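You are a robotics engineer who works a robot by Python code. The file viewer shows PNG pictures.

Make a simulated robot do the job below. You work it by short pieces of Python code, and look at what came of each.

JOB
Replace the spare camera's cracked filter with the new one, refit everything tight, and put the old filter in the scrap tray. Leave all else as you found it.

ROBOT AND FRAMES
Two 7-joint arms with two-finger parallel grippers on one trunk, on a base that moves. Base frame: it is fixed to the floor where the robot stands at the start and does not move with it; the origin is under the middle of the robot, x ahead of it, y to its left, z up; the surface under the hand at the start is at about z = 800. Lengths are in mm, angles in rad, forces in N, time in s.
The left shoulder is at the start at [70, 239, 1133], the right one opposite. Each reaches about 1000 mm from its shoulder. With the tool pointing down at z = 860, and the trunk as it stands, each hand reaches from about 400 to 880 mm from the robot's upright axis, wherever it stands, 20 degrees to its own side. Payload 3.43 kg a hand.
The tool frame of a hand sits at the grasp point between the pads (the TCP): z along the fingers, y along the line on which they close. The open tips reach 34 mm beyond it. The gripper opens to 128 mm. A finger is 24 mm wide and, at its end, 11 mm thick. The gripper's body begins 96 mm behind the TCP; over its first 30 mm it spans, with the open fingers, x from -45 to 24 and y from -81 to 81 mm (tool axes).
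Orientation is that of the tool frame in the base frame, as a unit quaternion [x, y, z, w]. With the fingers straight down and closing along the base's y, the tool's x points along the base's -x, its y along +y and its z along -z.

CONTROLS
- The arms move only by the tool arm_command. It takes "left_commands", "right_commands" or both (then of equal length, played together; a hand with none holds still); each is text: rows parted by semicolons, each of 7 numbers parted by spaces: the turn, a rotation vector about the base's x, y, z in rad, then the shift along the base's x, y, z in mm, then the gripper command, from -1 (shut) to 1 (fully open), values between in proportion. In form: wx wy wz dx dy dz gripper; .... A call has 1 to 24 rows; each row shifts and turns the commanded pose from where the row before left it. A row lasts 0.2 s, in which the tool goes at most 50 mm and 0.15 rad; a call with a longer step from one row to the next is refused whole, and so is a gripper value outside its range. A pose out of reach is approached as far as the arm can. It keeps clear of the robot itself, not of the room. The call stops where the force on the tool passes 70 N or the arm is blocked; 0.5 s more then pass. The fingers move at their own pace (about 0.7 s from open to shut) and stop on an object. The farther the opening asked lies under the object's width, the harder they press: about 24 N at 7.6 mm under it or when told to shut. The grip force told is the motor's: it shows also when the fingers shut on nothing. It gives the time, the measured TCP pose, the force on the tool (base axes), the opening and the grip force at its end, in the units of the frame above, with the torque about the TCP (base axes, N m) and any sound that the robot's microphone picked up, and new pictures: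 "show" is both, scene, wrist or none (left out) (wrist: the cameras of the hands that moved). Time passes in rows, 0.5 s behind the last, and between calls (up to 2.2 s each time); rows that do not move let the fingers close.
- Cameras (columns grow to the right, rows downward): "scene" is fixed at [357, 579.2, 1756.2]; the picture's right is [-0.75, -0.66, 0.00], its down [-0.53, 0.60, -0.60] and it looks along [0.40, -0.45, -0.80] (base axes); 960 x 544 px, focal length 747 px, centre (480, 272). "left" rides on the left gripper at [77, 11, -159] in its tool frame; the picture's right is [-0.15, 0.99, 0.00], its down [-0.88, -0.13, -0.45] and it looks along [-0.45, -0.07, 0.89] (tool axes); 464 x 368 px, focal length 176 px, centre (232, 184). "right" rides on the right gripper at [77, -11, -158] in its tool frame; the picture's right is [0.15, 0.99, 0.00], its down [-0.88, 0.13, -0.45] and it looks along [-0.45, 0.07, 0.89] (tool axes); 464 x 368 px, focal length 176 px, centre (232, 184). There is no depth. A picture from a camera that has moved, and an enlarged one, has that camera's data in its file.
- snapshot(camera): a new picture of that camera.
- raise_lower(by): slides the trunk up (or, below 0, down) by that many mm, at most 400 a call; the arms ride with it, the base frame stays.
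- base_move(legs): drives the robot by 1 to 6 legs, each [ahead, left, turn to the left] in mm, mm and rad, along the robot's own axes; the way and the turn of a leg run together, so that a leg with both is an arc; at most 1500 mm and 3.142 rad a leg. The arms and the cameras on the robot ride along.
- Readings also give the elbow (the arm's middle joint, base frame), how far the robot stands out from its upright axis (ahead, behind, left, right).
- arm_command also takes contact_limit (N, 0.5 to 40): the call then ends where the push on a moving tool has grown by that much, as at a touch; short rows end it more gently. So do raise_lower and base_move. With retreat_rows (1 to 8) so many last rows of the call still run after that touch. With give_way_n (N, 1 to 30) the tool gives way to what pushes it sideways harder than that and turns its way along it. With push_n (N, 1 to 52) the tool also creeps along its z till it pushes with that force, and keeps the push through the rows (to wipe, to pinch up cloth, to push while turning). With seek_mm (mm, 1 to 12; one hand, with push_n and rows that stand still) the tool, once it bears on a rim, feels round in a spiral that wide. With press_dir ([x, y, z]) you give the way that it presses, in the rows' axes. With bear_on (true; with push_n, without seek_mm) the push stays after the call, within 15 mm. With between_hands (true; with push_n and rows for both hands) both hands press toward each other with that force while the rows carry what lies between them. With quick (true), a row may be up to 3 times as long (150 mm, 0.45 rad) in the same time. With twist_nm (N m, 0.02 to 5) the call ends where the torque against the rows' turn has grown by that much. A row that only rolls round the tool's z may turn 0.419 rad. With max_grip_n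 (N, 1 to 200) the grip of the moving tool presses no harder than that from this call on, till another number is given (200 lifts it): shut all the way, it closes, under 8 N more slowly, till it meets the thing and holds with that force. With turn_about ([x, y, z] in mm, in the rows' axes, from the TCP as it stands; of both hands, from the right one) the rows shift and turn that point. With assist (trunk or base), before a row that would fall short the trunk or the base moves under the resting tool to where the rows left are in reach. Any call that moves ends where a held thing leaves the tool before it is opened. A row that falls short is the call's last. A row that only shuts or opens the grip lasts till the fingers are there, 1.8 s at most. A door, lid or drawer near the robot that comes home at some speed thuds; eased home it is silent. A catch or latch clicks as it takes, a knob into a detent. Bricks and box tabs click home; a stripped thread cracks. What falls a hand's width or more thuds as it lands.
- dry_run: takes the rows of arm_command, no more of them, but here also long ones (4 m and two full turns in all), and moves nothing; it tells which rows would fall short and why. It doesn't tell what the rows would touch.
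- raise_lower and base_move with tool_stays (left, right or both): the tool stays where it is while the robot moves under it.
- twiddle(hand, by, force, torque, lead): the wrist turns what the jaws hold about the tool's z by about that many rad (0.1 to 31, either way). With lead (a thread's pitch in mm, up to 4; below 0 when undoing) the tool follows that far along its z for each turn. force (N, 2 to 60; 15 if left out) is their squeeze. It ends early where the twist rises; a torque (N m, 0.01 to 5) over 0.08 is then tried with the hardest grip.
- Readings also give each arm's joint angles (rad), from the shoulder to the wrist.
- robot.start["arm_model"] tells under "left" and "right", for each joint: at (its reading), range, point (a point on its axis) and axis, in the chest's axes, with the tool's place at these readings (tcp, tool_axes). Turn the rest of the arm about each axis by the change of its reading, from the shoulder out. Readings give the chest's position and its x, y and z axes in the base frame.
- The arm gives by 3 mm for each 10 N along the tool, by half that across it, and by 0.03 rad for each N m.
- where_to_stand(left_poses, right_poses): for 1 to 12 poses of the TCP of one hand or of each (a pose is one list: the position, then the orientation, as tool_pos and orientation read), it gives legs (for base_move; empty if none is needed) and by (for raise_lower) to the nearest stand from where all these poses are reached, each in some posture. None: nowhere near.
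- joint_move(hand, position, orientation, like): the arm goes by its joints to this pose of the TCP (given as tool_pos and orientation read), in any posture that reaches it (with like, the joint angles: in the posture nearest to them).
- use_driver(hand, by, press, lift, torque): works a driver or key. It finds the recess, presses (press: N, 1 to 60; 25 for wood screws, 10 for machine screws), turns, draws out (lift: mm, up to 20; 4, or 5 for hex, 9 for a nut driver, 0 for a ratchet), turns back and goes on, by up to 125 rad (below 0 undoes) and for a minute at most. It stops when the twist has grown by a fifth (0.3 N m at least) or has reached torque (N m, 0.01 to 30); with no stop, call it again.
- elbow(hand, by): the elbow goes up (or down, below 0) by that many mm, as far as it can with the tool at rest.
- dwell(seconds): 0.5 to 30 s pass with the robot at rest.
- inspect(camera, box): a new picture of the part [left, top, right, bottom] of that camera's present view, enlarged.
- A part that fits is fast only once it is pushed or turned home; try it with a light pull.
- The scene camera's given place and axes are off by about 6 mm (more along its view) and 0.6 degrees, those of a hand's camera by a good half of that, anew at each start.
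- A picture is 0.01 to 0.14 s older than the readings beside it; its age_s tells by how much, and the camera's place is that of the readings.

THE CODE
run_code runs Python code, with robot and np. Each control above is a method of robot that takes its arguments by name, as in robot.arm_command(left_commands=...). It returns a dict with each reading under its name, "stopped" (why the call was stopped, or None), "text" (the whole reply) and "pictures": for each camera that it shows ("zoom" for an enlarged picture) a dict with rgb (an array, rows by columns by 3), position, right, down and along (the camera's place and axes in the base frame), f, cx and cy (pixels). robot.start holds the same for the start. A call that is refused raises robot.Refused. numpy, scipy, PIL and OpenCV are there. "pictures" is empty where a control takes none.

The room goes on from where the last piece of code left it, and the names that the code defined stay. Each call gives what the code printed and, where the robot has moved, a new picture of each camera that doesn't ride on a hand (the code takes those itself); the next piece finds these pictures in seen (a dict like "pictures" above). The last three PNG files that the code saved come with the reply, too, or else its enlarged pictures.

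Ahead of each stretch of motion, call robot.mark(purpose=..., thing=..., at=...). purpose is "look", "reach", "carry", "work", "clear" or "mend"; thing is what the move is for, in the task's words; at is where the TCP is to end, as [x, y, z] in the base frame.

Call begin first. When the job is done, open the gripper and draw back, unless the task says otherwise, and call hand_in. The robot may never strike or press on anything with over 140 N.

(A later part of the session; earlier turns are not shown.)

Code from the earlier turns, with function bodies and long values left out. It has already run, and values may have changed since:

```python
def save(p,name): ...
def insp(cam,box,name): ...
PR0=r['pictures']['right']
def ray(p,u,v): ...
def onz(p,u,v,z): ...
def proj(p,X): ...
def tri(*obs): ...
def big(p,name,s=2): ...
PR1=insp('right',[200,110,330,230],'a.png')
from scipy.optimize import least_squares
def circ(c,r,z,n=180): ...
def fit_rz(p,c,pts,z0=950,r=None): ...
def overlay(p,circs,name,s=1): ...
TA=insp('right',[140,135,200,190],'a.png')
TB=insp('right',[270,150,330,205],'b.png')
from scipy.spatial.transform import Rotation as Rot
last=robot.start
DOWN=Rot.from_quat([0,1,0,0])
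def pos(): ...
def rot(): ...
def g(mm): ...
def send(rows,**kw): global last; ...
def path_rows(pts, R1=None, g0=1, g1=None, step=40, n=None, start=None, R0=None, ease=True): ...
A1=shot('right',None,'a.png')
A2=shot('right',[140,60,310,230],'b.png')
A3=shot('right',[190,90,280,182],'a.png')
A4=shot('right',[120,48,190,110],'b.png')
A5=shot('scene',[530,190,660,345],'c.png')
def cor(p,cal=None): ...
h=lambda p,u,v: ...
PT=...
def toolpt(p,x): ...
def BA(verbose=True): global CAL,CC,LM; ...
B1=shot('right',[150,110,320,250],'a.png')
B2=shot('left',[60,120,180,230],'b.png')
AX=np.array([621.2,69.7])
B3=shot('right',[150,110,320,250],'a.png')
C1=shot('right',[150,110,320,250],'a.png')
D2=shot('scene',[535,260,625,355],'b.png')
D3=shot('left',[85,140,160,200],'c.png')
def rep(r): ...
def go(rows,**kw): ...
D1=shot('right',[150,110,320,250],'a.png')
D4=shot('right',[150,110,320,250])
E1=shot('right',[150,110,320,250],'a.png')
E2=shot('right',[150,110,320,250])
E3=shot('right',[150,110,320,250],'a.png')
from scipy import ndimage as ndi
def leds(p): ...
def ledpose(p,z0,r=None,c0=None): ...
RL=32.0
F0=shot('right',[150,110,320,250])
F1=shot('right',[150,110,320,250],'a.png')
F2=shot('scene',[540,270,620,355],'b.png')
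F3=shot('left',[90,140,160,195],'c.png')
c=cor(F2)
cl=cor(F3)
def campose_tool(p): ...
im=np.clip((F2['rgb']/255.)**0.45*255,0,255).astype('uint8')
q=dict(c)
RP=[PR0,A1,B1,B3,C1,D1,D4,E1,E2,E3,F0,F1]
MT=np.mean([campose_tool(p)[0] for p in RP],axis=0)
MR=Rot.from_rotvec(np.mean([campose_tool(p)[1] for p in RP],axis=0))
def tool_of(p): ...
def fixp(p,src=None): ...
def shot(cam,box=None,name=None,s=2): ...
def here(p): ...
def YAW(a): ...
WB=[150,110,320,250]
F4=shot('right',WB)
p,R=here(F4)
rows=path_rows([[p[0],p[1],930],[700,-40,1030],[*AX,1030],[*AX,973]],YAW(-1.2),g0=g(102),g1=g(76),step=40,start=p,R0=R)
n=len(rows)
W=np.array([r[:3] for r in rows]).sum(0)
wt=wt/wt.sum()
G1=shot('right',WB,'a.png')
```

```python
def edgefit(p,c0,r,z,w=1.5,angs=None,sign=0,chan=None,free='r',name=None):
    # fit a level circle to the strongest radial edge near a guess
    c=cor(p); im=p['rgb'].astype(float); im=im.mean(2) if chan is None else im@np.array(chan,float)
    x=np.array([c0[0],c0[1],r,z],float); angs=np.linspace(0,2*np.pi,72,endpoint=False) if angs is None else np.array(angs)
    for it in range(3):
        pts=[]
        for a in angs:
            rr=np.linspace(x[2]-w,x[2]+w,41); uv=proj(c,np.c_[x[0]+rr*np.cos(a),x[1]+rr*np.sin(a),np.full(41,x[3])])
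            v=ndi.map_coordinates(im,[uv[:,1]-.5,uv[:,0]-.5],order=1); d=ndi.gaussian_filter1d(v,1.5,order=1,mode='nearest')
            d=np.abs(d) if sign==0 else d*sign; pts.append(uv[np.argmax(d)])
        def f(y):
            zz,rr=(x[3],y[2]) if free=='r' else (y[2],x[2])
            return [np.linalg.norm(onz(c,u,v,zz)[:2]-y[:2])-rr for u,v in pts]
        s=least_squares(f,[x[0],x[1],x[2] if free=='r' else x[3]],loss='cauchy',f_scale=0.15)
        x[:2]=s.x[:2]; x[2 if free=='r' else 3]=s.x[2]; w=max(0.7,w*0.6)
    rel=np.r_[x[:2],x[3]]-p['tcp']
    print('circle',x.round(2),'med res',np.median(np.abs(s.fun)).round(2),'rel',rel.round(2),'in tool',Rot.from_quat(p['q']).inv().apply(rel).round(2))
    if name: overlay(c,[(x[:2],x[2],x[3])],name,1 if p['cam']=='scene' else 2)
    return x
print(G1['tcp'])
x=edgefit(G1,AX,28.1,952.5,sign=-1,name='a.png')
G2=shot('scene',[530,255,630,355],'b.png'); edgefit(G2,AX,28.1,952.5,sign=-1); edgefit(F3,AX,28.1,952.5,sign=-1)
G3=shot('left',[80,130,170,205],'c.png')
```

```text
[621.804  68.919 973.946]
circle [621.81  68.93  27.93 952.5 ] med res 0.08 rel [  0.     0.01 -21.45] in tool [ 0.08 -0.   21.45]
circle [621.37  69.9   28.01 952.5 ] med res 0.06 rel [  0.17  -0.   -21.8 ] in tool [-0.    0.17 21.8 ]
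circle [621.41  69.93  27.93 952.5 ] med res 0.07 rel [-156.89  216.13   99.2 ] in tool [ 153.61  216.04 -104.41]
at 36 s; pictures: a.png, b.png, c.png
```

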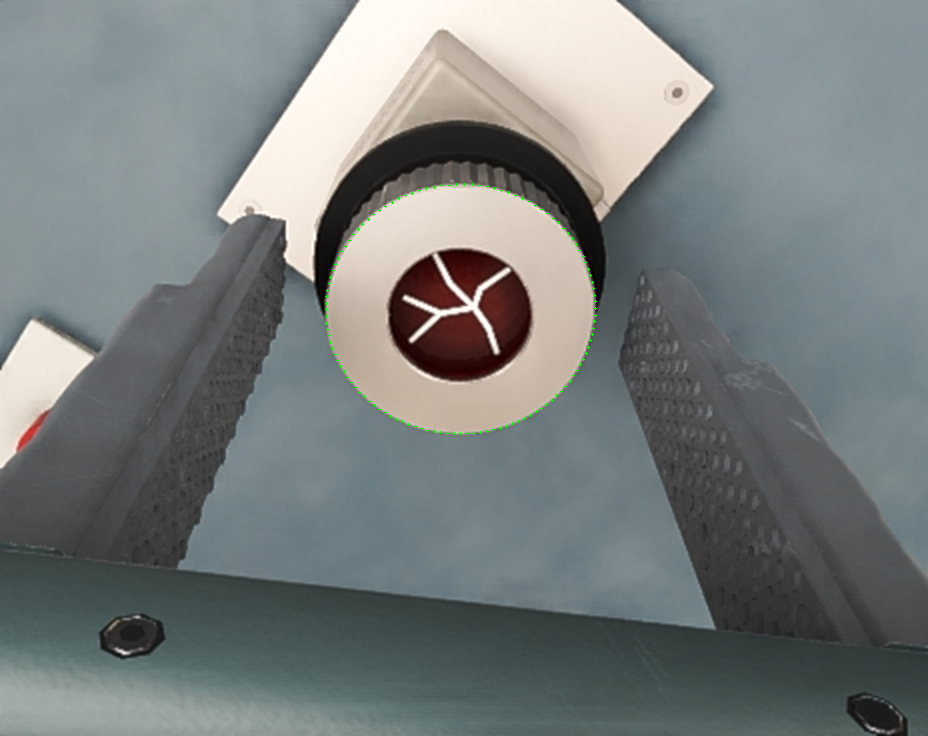

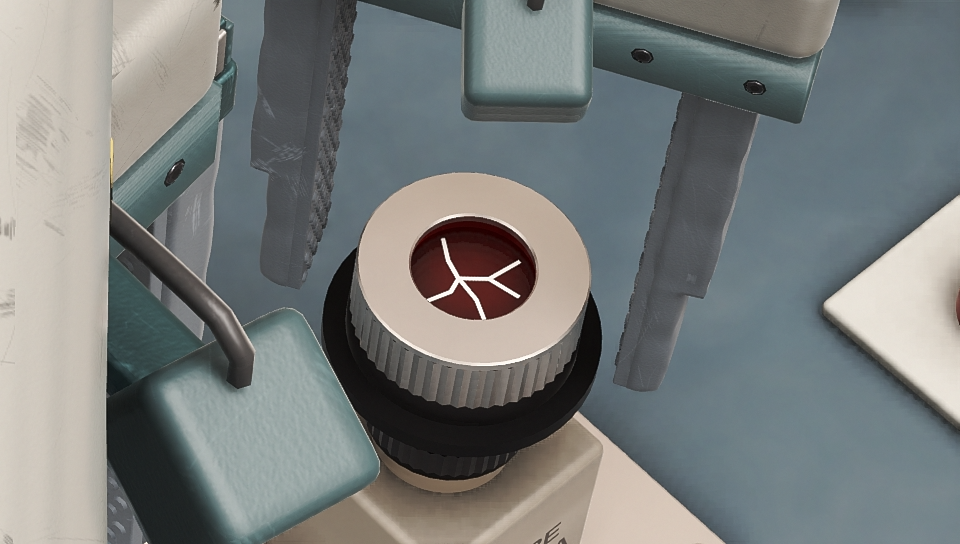

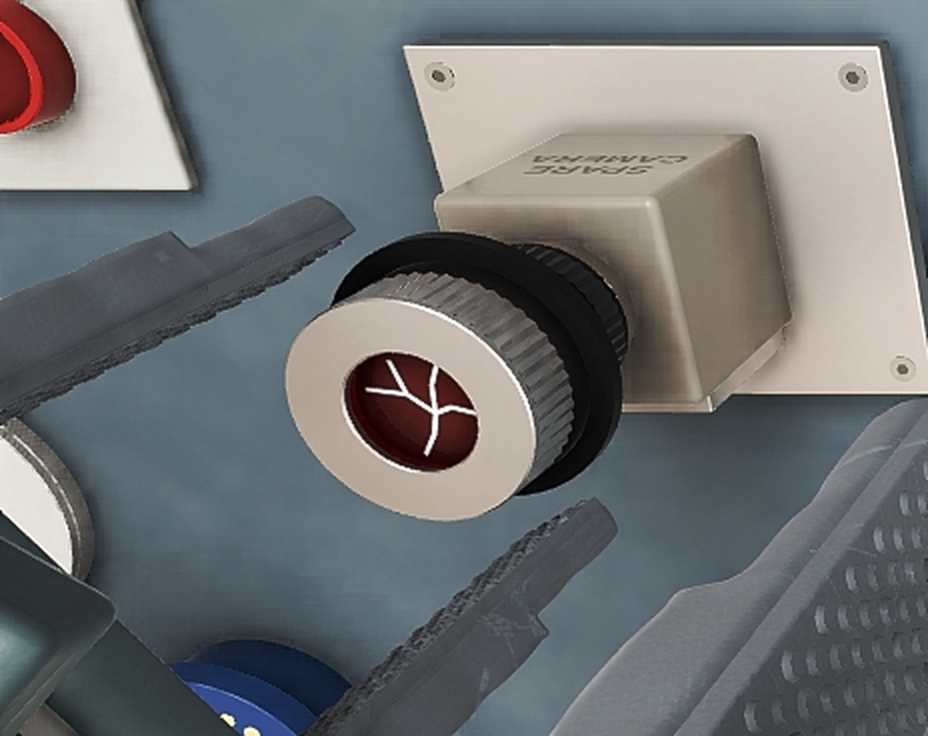

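```python
AX=np.array([621.4,69.8])
robot.mark(purpose='reach',thing="the knurled ring that holds the filter",at=[*AX,972])
go([[0,0,0,0,0,-2,g(68)],[0,0,0,0,0,0,-1],[0,0,0,0,0,0,-1]])
H0=shot('right',WB); GR=here(H0)[0]; print(GR)
robot.mark(purpose='work',thing="the knurled ring: unscrew it",at=[*AX,972])
send([[0,0,a,0,0,0,-1] for a in [0.03,0.04,0.06,0.1,0.12,0.12,0.12]],twist_nm=1.0)
H1=shot('right',WB,'a.png')
H2=shot('scene',[530,255,630,355],'b.png')
```

```text
t 37.3 pos [621.5, 70.2, 972.0] rot [ 0.002 -0.004 -1.201] F [1.7, 1.2, 3.4] T [0.05, 0.01, 0.02] gap 55.2 gf 23.7 elb [488.9, -243.8, 1228.4] out 314.0
    right_mean force: [1.81, 1.33, 2.44] | right joints allow a turn about the tool's z of: [4.189, -2.269]
[621.515  69.389 972.555]
t 39.3 pos [622.6, 69.7, 971.4] rot [ 0.002 -0.004 -0.611] F [2.7, 2.0, 2.3] T [-0.01, -0.03, -0.02] gap 54.7 gf 22.6 elb [490.8, -245.9, 1216.2] out 314.0
    right joints allow a turn about the tool's z of: [4.712, -1.745]
at 39 s; pictures: scene, a.png, b.png
```

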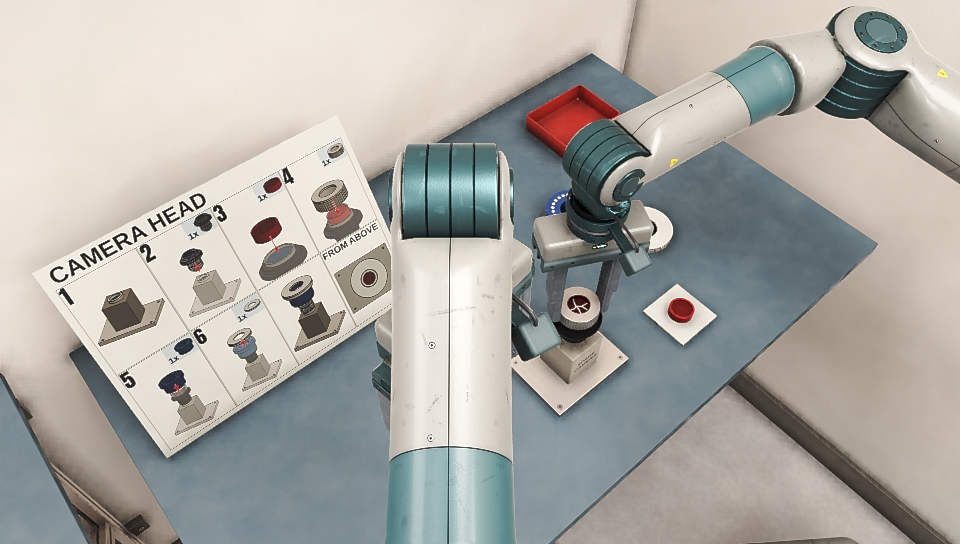

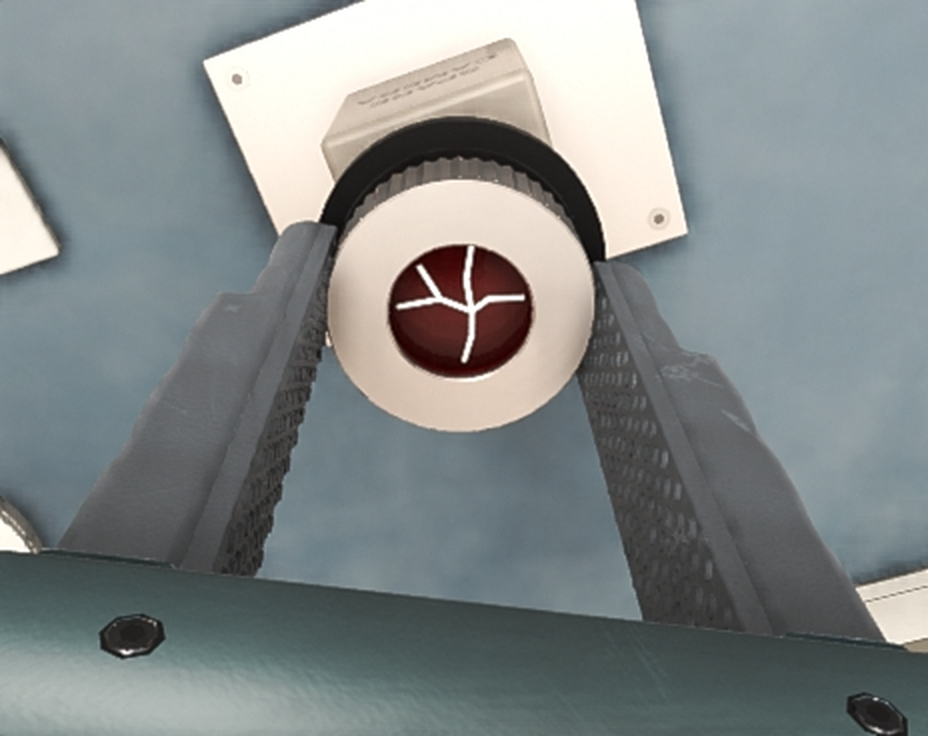

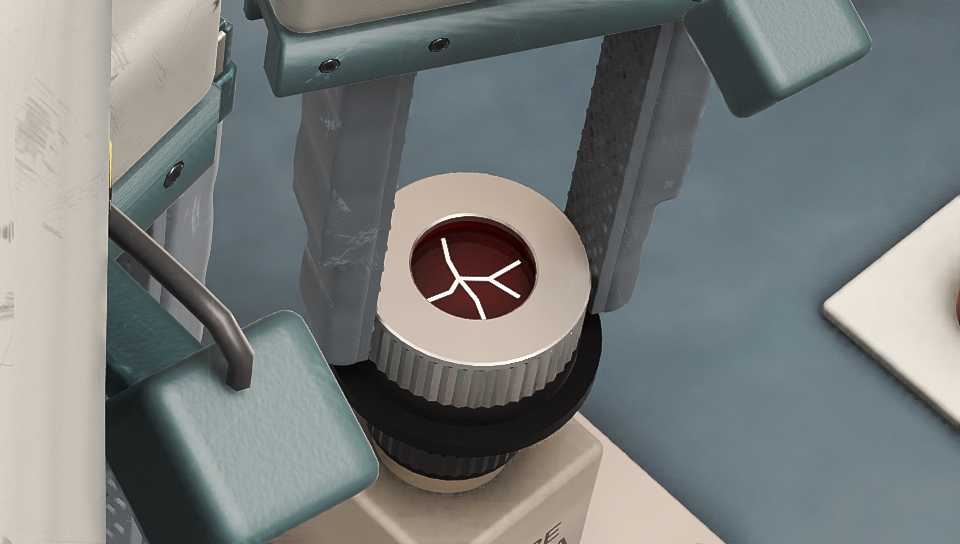

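```python
robot.mark(purpose='work',thing="the knurled ring: unscrew it",at=[*AX,974])
last=robot.twiddle(hand='right',by=-6.3,force=15,lead=-1.0); rep(last)
H3=shot('right',WB,'a.png')
H4=shot('scene',[530,255,630,355],'b.png')
```

```text
t 59.1 pos [621.1, 70.1, 976.1] rot [ 0.008 -0.004 -0.597] F [-0.2, 0.6, 0.0] T [-0.01, 0.03, -0.02] gap 69.7 gf 0.1 elb [496.3, -248.9, 1188.9] out 314.0
    right_mean force: [-0.5, -0.38, -1.22] | fingers rolled: -6.301 | strokes: 3
at 59 s; pictures: scene, a.png, b.png
```

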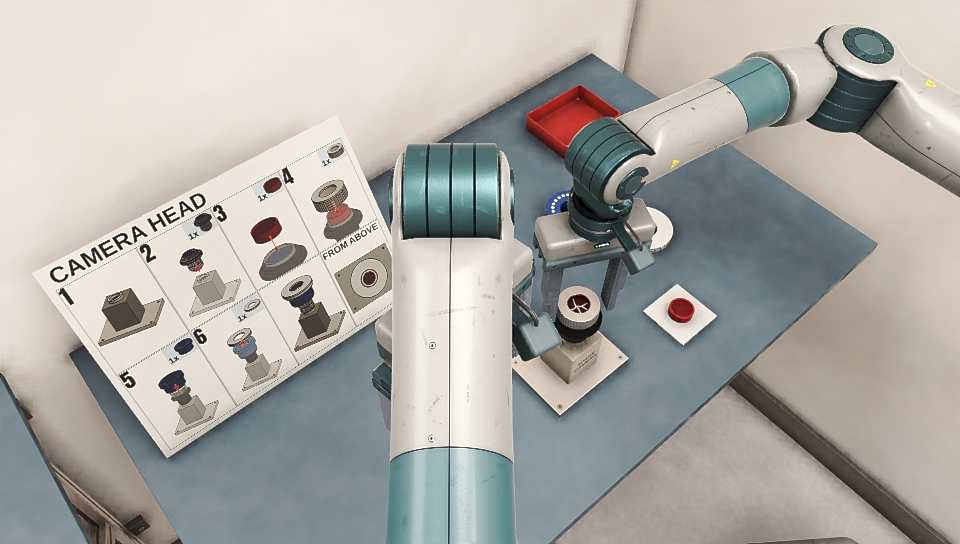

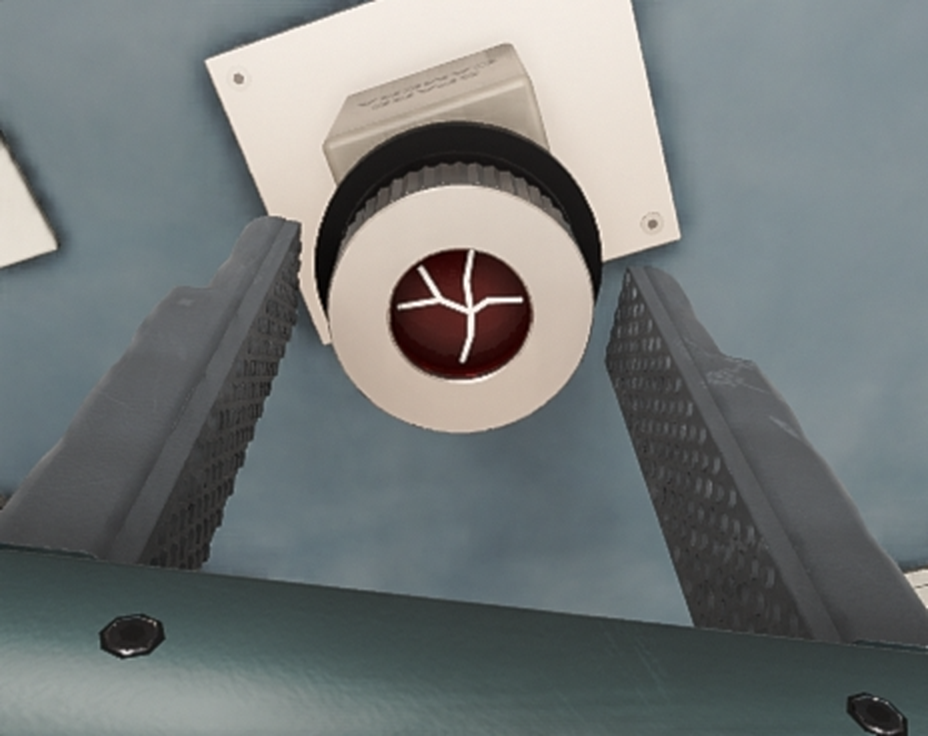

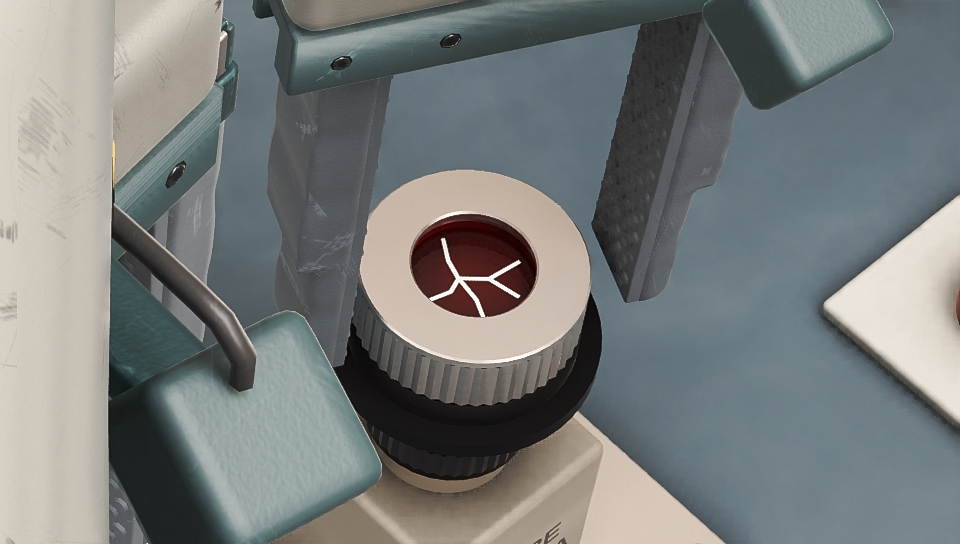

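```python
def ringz(p,z0,angs=None):
    x=edgefit(p,AX,28.0,z0,sign=-1,angs=angs)
    o=np.array(cor(p)['position']); d=np.r_[x[:2],z0]-o; ref=np.array([621.37,69.9])
    t=((ref-o[:2])@d[:2])/(d[:2]@d[:2]); X=o+t*d; print('  on axis',X.round(2)); return X[2]
aa=np.linspace(1.9,5.6,50)
ringz(G2,952.5,aa); ringz(H2,952.5,aa); z=ringz(H4,953.5,aa)
print(H3['tcp']); edgefit(H3,AX,27.93,z,sign=-1,free='z'); edgefit(H1,AX,27.93,952.6,sign=-1,free='z')
```

```text
circle [621.53  69.98  28.06 952.5 ] med res 0.09 rel [  0.33   0.08 -21.8 ] in tool [ 0.01  0.35 21.8 ]
  on axis [621.53  69.98 952.51]
circle [621.35  69.85  28.04 952.5 ] med res 0.05 rel [ -1.25   0.15 -18.9 ] in tool [ 1.17 -0.65 18.89]
  on axis [621.34  69.88 952.55]
circle [621.45  69.86  28.07 953.5 ] med res 0.06 rel [  0.35  -0.24 -22.6 ] in tool [-0.39 -0.2  22.6 ]
  on axis [621.41  69.92 953.6 ]
[620.306  70.229 975.79 ]
circle [621.15  70.26  27.93 952.51] med res 0.08 rel [  0.84   0.03 -23.28] in tool [-0.62  0.3  23.28]
circle [622.72  68.83  27.93 951.93] med res 0.12 rel [ -0.9    0.67 -20.5 ] in tool [ 1.18 -0.06 20.49]
at 59 s; pictures: none, as the robot has not moved
```

```python
robot.mark(purpose='work',thing="the knurled ring: unscrew it",at=[*AX,977])
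go([[-0.006,0.003,0,0.7,0.1,-2.8,g(66)]])
last=robot.twiddle(hand='right',by=-14.7,force=15,lead=-1.0); rep(last)
H5=shot('right',WB,'a.png')
H6=shot('scene',[530,255,630,355],'b.png')
```

```text
t 59.8 pos [623.3, 69.5, 971.7] rot [ 0.006 -0.002 -0.597] F [0.6, -0.2, -0.2] T [0.02, -0.03, 0.0] gap 66.1 gf 0.0 elb [494.7, -249.3, 1192.4] out 314.0
    right joints allow a turn about the tool's z of: [4.712, -1.745]
t 96.0 pos [621.7, 70.8, 978.9] rot [ 0.016 -0.002  0.804] F [-0.4, 0.2, -1.1] T [-0.04, 0.04, 0.0] gap 54.8 gf 13.9 elb [498.3, -247.2, 1168.2] out 316.0
    fingers rolled: -13.963 | strokes: 5 | stopped: it has come off its thread and is still held
at 96 s; pictures: scene, a.png, b.png
```

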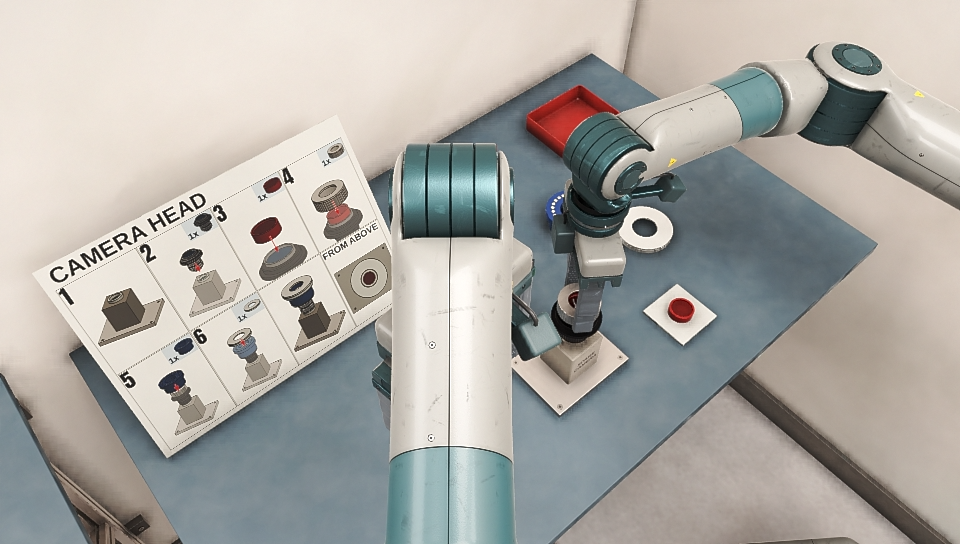

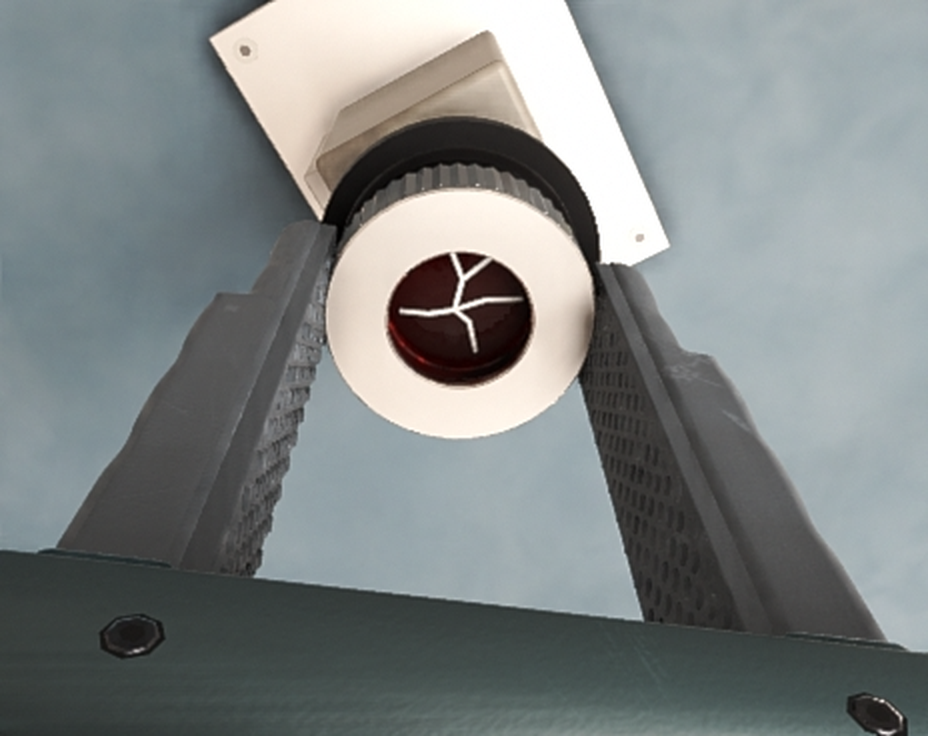

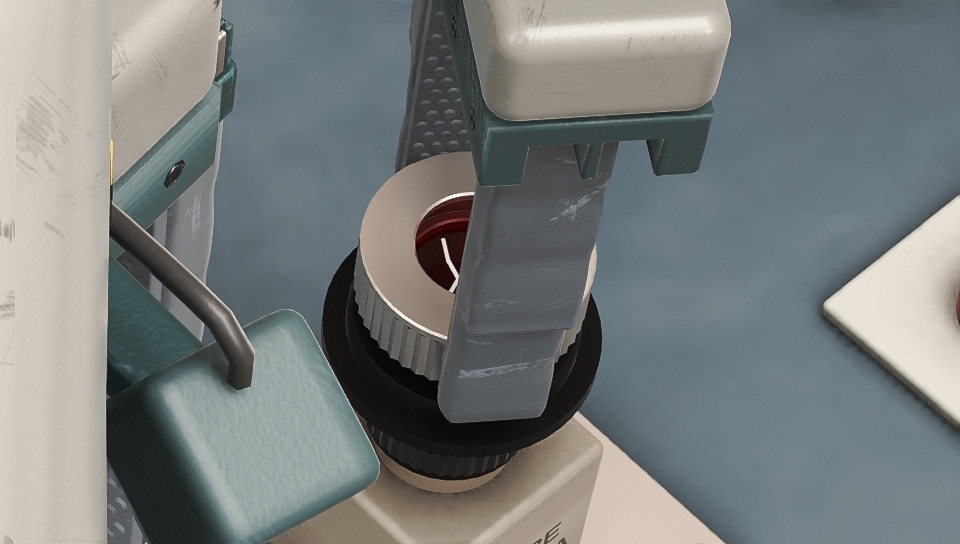

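```python
x=edgefit(H5,AX,27.93,959,sign=-1,free='z',w=2.5)
SR=np.array([680,-95.])
robot.mark(purpose='carry',thing="the knurled ring, to a free place on the table",at=[*SR,838])
go([[0,0,0,0,0,3,-1],[0,0,0,0,0,4,-1]]+[[0,0,0,0,0,5,-1]]*2,contact_limit=8)
I0=shot('right',WB); p,R=here(I0)
go(path_rows([[p[0],p[1],1022],[675,-90,1005],[*SR,900],[*SR,845]],Rot.from_rotvec([0,0,-0.8])*R,g0=-1,step=42,start=p,R0=R))
send([[0,0,0,0,0,-1.2,-1]]*10,contact_limit=3)
I1=shot('right',WB,'a.png')
I2=shot('scene',[545,280,610,350],'b.png')
I3=shot('left',[95,140,155,190],'c.png')
```

```text
circle [621.66  69.83  27.93 958.33] med res 0.12 rel [ -0.08   0.44 -19.64] in tool [-0.13  0.09 19.64]
t 97.5 pos [621.2, 69.0, 996.8] rot [0.014 0.002 0.804] F [-0.5, -0.3, -0.3] T [-0.03, 0.02, 0.01] gap 54.5 gf 24.0 elb [497.2, -248.5, 1179.3] out 315.0
    right joints allow a turn about the tool's z of: [6.109, -0.349]
t 100.4 pos [679.9, -94.4, 844.8] rot [ 0.012 -0.004  0.002] F [-0.4, 0.2, -0.6] T [-0.01, -0.02, 0.0] gap 54.5 gf 23.9 elb [478.5, -372.8, 1088.4] out 446.0
    right joints allow a turn about the tool's z of: [5.236, -0.873]
t 103.1 pos [680.4, -93.3, 836.0] rot [ 0.012 -0.004  0.002] F [-0.9, -0.7, 0.2] T [0.03, 0.01, -0.01] gap 54.5 gf 24.0 elb [477.0, -369.6, 1087.0] out 444.0
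    right joints allow a turn about the tool's z of: [5.236, -0.873] | stopped in row 10 (right hand): the force on the tool changed by as much as was asked; the commanded pose now lies on the row's line, as far along as the tool got
at 103 s; pictures: scene, a.png, b.png, c.png
```

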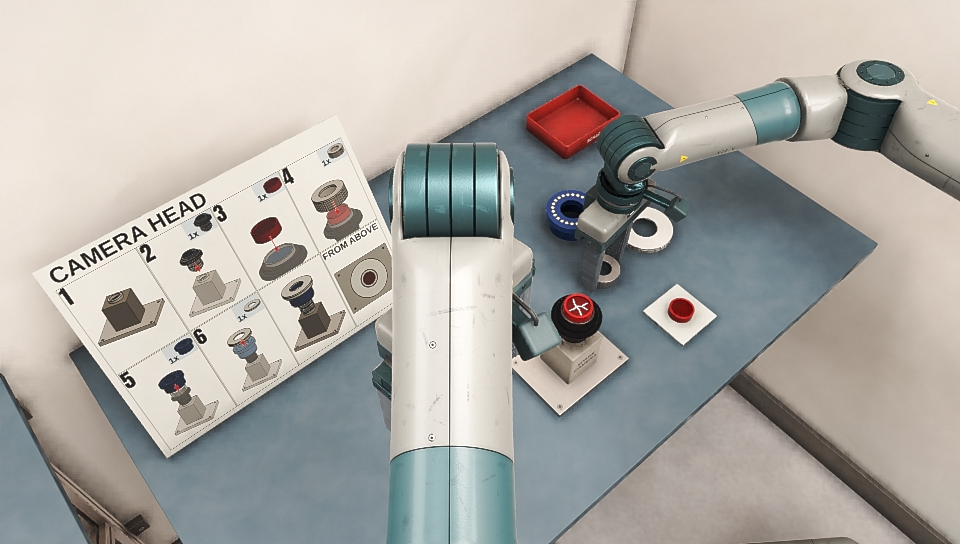

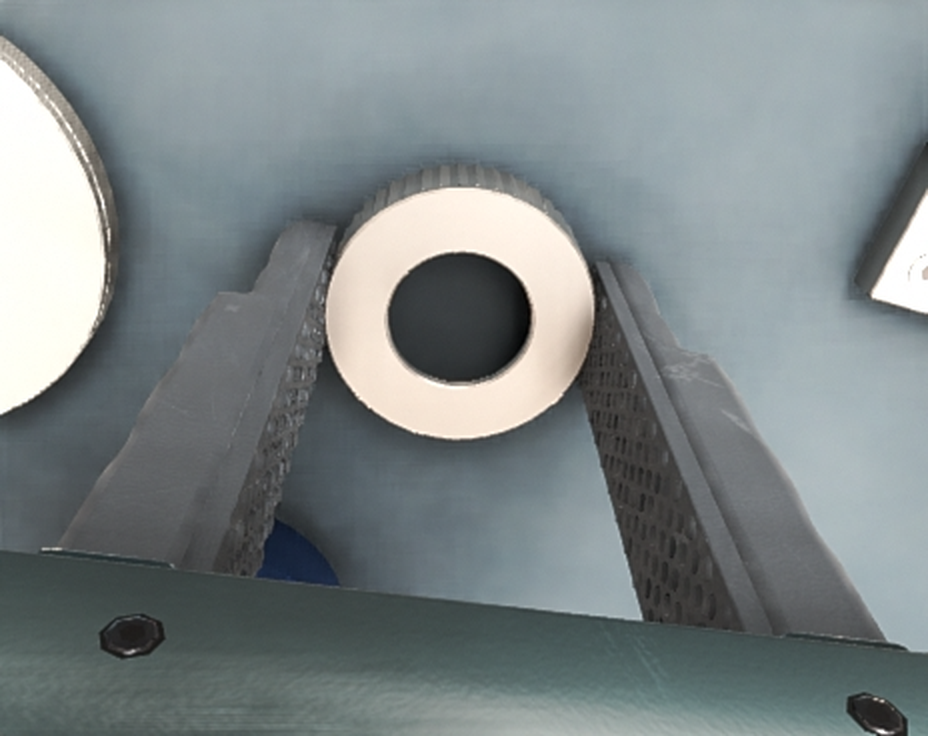

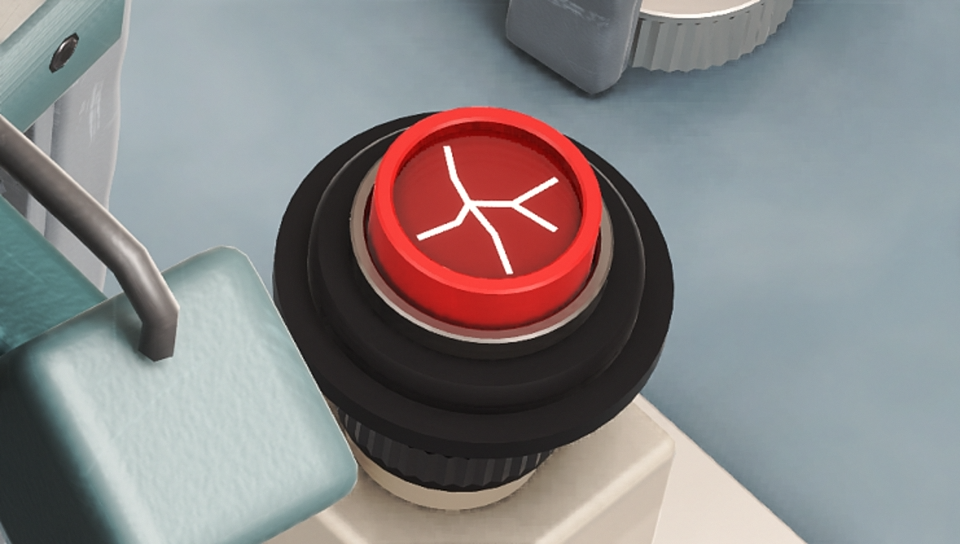

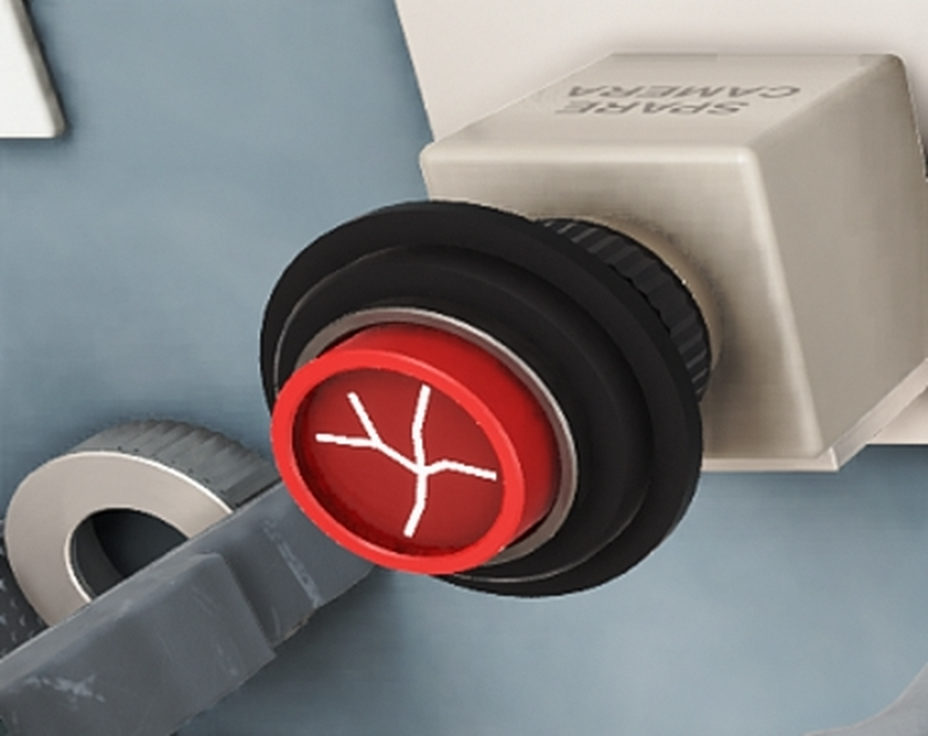

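```python
c=cor(I2); cl=cor(I3); AXs=np.array([621.37,69.9])
print('filter top',fit_rz(c,AXs,[(485,106),(602,205),(492,293),(373,195)]))
print('filter topL',fit_rz(cl,AXs,[(271/2,430/2),(365/2,349/2),(526/2,495/2),(430/2,573/2)]))
print('seat rim',fit_rz(c,AXs,[(485,343),(613,238),(350,225)],z0=940))
print('seat rimL',fit_rz(cl,AXs,[(400/2,307/2),(579/2,465/2),(500/2,563/2),(300/2,360/2)],z0=940))
print('collar',fit_rz(c,AXs,[(480,389),(646,255),(308,245)],z0=934))
print('flange',fit_rz(c,AXs,[(478,444),(674,285),(273,270)],z0=927))
XR=edgefit(I1,SR,27.93,817,sign=-1,free='z',w=2.5)
J1=shot('scene',[515,75,635,165],'a.png')
J2=shot('left',[35,215,105,265],'b.png')
J3=shot('scene',[655,290,705,330],'c.png')
```

```text
filter top (array([949.5,  19.1]), array([-0.1, -0. , -0.1,  0.2]))
filter topL (array([948.3,  19.1]), array([-0.1, -0.4,  0.4,  0.1]))
seat rim (array([939.1,  22.3]), array([-0., -0.,  0.]))
seat rimL (array([938.1,  22.2]), array([-0.4,  0.3,  0.5, -0.4]))
collar (array([934.6,  28.7]), array([-0.1, -0.3,  0.4]))
flange (array([926.5,  34.3]), array([-0. , -0.1,  0.1]))
circle [680.65 -94.89  27.93 815.92] med res 0.1 rel [  0.12   0.24 -19.19] in tool [-0.01 -0.02 19.2 ]
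at 103 s; pictures: a.png, b.png, c.png
```

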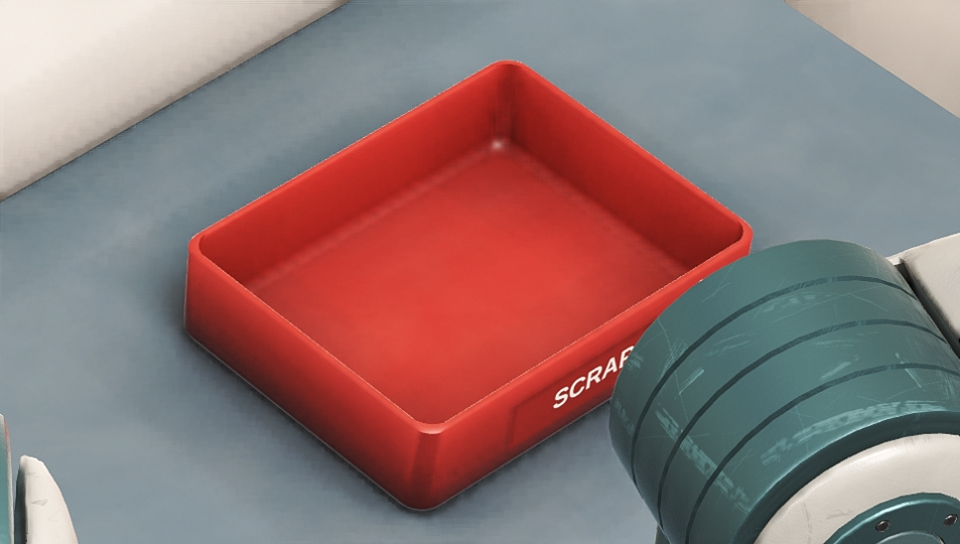

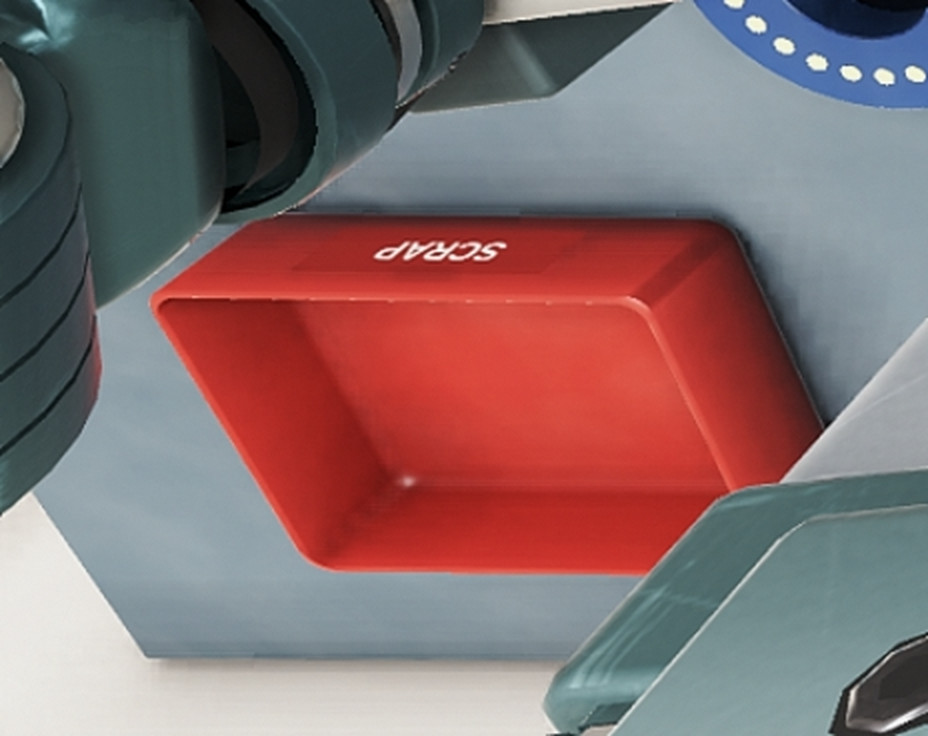

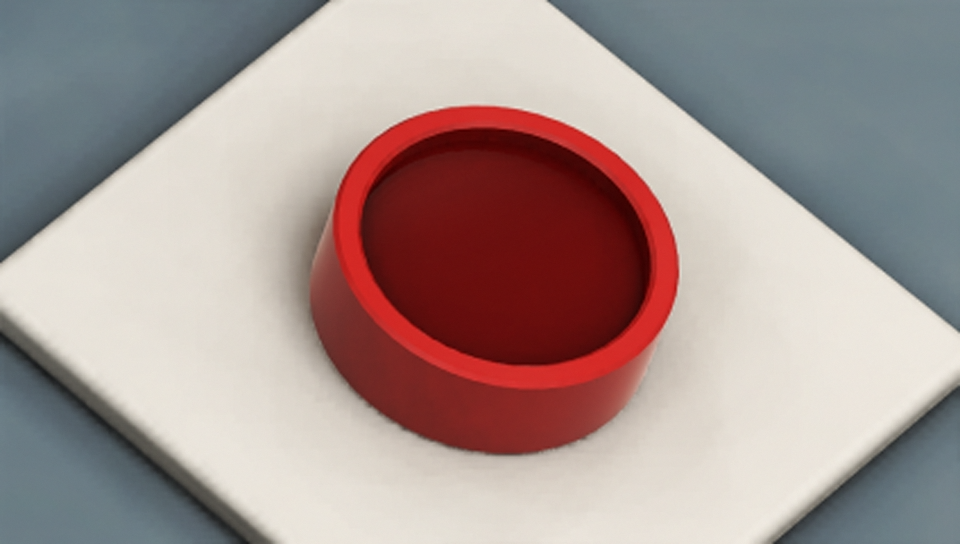

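```python
c=cor(J1); b=onz(c,422,512,800); print(b,onz(c,186,330,800))
o,d=ray(c,430,433); t=((b-o)[:2]@d[:2])/(d[:2]@d[:2]); zt=(o+t*d)[2]; print(o+t*d)
TC=np.array([onz(c,*uv,zt) for uv in [(430,433),(188,243),(510,60),(753,232)]]); print(TC,TC.mean(0))
print(tri((c,498,145),(cor(J2),408/2,482/2)))
c=cor(J3); x=edgefit(J3,[543.8,-110.2],19,819.5,chan=[1,-1,0],sign=-1); print(fit_rz(c,x[:2],[(510,453)],r=19,z0=805))
p=pos()
for tilt in (0.3,0.35,0.4):
    T=np.array([905-30*np.sin(tilt),-305,835]); d=T-[621,70,1030]
    print(tilt,robot.dry_run(right_commands=f"0 0 0 0 0 100 1; 0 0 0 {621-p[0]} {70-p[1]} {930-p[2]} 1; 0 {-tilt} 0 {d[0]} {d[1]} -110 1; 0 0 0 0 0 -85 1")['text'])
```

```text
[ 879.168 -261.671  800.   ] [ 981.975 -276.372  800.   ]
[ 879.707 -261.33   832.068]
[[ 879.707 -261.33   832.068]
 [ 984.886 -278.315  832.068]
 [ 962.772 -411.584  832.068]
 [ 859.065 -395.924  832.068]] [ 921.608 -336.788  832.068]
(array([ 960.7, -409. ,  800.6]), [0.5, 0.5])
circle [ 543.77 -109.94   18.99  819.5 ] med res 0.02 rel [-136.63  -16.64  -16.5 ] in tool [136.73 -16.56  15.75]
(array([806.5,  30. ]), array([0.]))
0.3 every row is in reach
0.35 every row is in reach
0.4 every row is in reach
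at 103 s; pictures: scene
```

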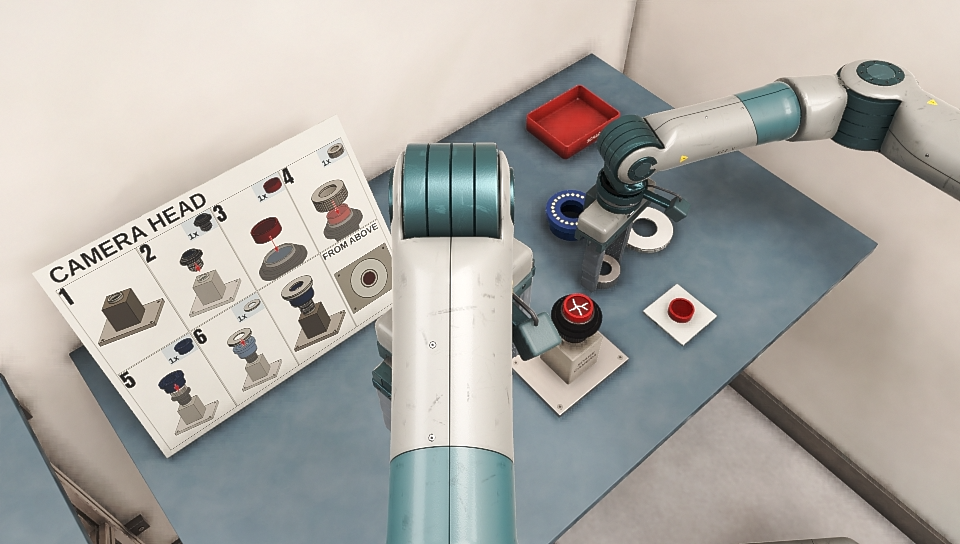

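```python
robot.mark(purpose='clear',thing="the knurled ring",at=list(pos()))
go([[0,0,0,0,0,0,g(70)]])
K0=shot('right',WB); XR=edgefit(K0,SR,27.93,816.5,sign=-1,free='z',w=2.5)
p,R=here(K0)
robot.mark(purpose='reach',thing="the cracked filter",at=[*AX,976])
go(path_rows([[p[0],p[1],930],[655,-30,1020],[*AX,1022],[*AX,976]],DOWN,g0=g(70),g1=g(56),step=40,start=p,R0=R))
K1=shot('right',WB); x=edgefit(K1,AX,19.0,949,chan=[1,-1,0],sign=-1,free='z',angs=np.linspace(-1.9,1.9,50),name='a.png',w=2.5)
x=edgefit(K1,AX,19.0,949,chan=[1,-1,0],sign=-1,free='r',angs=np.linspace(-1.7,1.7,50),w=2.5)
K2=shot('scene',[535,260,625,350],'b.png'); print(K1['tcp'])
```

```text
t 103.6 pos [680.7, -93.1, 835.9] rot [ 0.012 -0.002  0.002] F [0.0, -0.2, 0.3] T [0.02, 0.0, 0.02] gap 69.5 gf 0.0 elb [474.4, -372.6, 1085.2] out 444.0
    right_mean force: [-0.36, 0.27, 0.19] | right joints allow a turn about the tool's z of: [5.236, -0.873]
circle [680.68 -94.9   27.93 815.86] med res 0.09 rel [ -0.16   0.08 -19.14] in tool [ 0.25 -0.17 19.14]
t 106.7 pos [620.7, 70.9, 976.4] rot [ 0.    -0.002  0.004] F [0.4, 0.3, -0.9] T [0.04, -0.01, 0.0] gap 55.5 gf 0.1 elb [500.1, -244.5, 1167.3] out 313.0
    right joints allow a turn about the tool's z of: [4.887, -1.047]
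circle [623.39  70.68  19.   947.43] med res 0.08 rel [  2.04   0.16 -28.77] in tool [-2.    0.13 28.77]
circle [622.77  70.6   18.82 949.  ] med res 0.06 rel [  1.42   0.09 -27.2 ] in tool [-1.38  0.06 27.21]
[621.35   70.515 976.203]
at 107 s; pictures: scene, a.png, b.png
```

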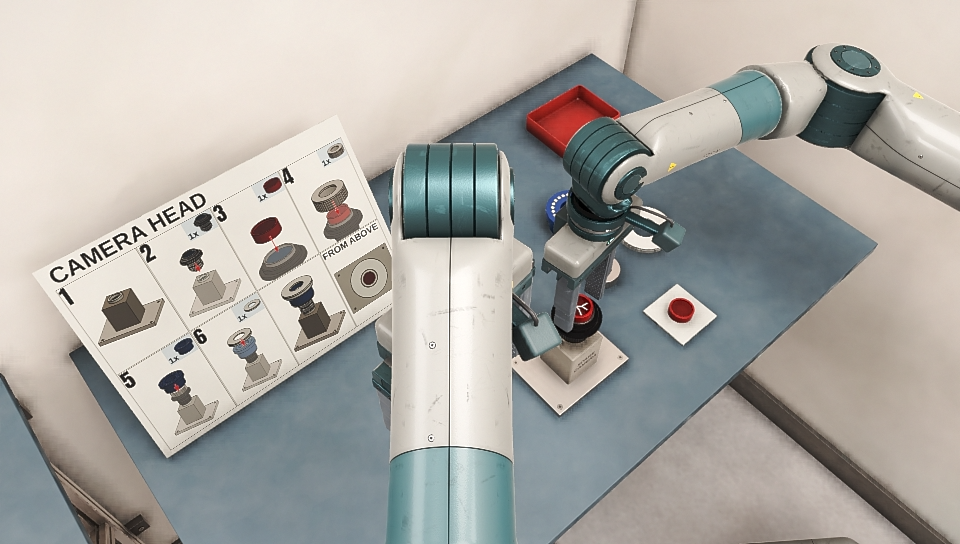

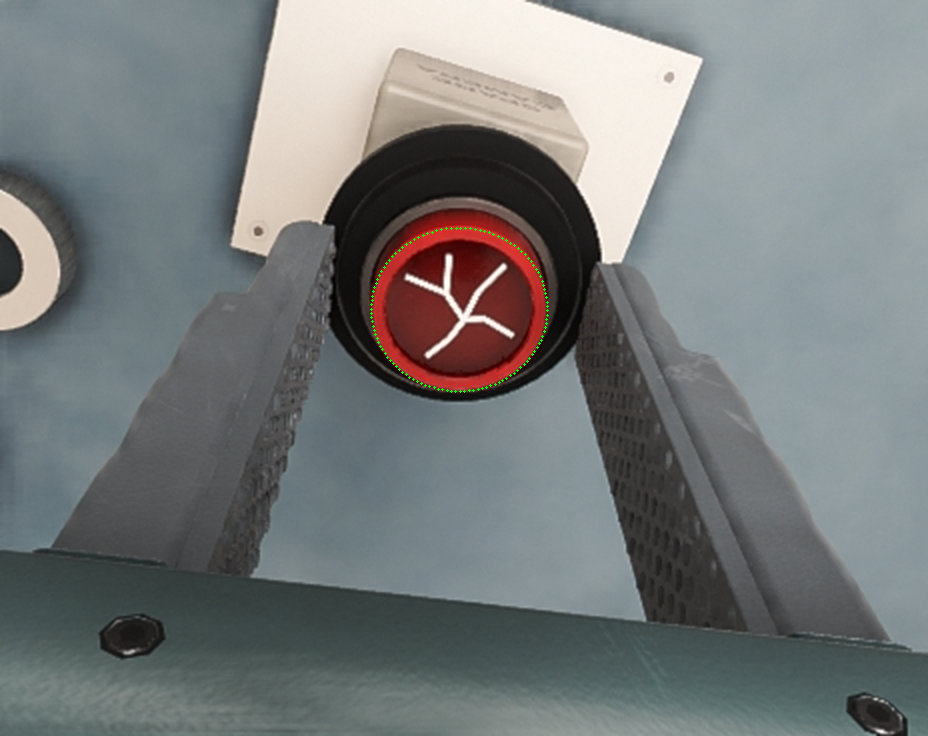

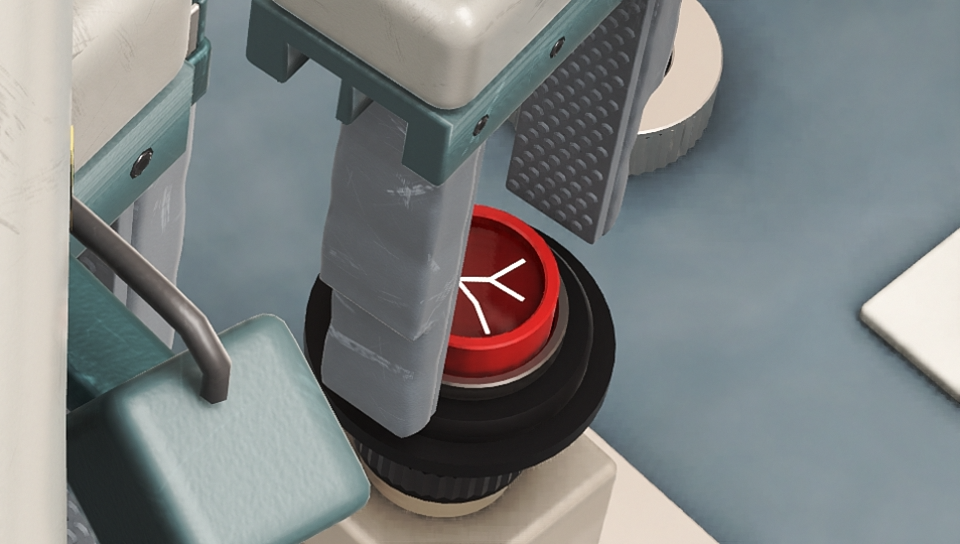

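```python
robot.mark(purpose='reach',thing="the cracked filter",at=[*AX,975.3])
go([[0,0,0,1.0,0,-0.9,g(50)],[0,0,0,0,0,0,-1],[0,0,0,0,0,0,-1]],max_grip_n=14)
K3=shot('right',WB,'a.png'); GF=here(K3)[0]; print(GF)
robot.mark(purpose='carry',thing="the cracked filter, to the scrap tray",at=[905,-328,848])
go([[0,0,0,0,0,2,-1],[0,0,0,0,0,3,-1]]+[[0,0,0,0,0,5,-1]]*2,contact_limit=8)
K4=shot('right',WB,'b.png')
p,R=here(K4)
RT=Rot.from_rotvec([0,0,-0.15])*Rot.from_rotvec([0,-0.38,0])*DOWN
rows=path_rows([[p[0]+5,p[1]-5,1022],[870,-300,960],[903,-328,900],[905,-328,858]],RT,g0=-1,step=42,start=p,R0=R)
txt=lambda rows:'; '.join(' '.join(f'{x:.5f}' for x in r) for r in rows)
print(len(rows),robot.dry_run(right_commands=txt(rows+[[0,0,0,0,0,-15,-1]]))['text'])
```

```text
t 107.9 pos [621.8, 70.7, 975.5] rot [ 0.004 -0.004  0.004] F [-0.1, -0.6, 0.4] T [0.01, 0.02, 0.0] gap 36.7 gf 12.4 elb [499.1, -247.0, 1169.4] out 314.0
    right_mean force: [0.37, 0.46, 0.33] | right joints allow a turn about the tool's z of: [4.887, -1.047]
[622.984  69.907 975.476]
t 109.3 pos [622.4, 68.8, 990.7] rot [ 0.004 -0.002  0.002] F [0.3, 0.2, -0.2] T [-0.05, 0.04, 0.02] gap 36.7 gf 12.6 elb [498.0, -240.9, 1176.1] out 313.0
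    right joints allow a turn about the tool's z of: [4.887, -1.047]
18 every row is in reach
at 109 s; pictures: scene, a.png, b.png
```

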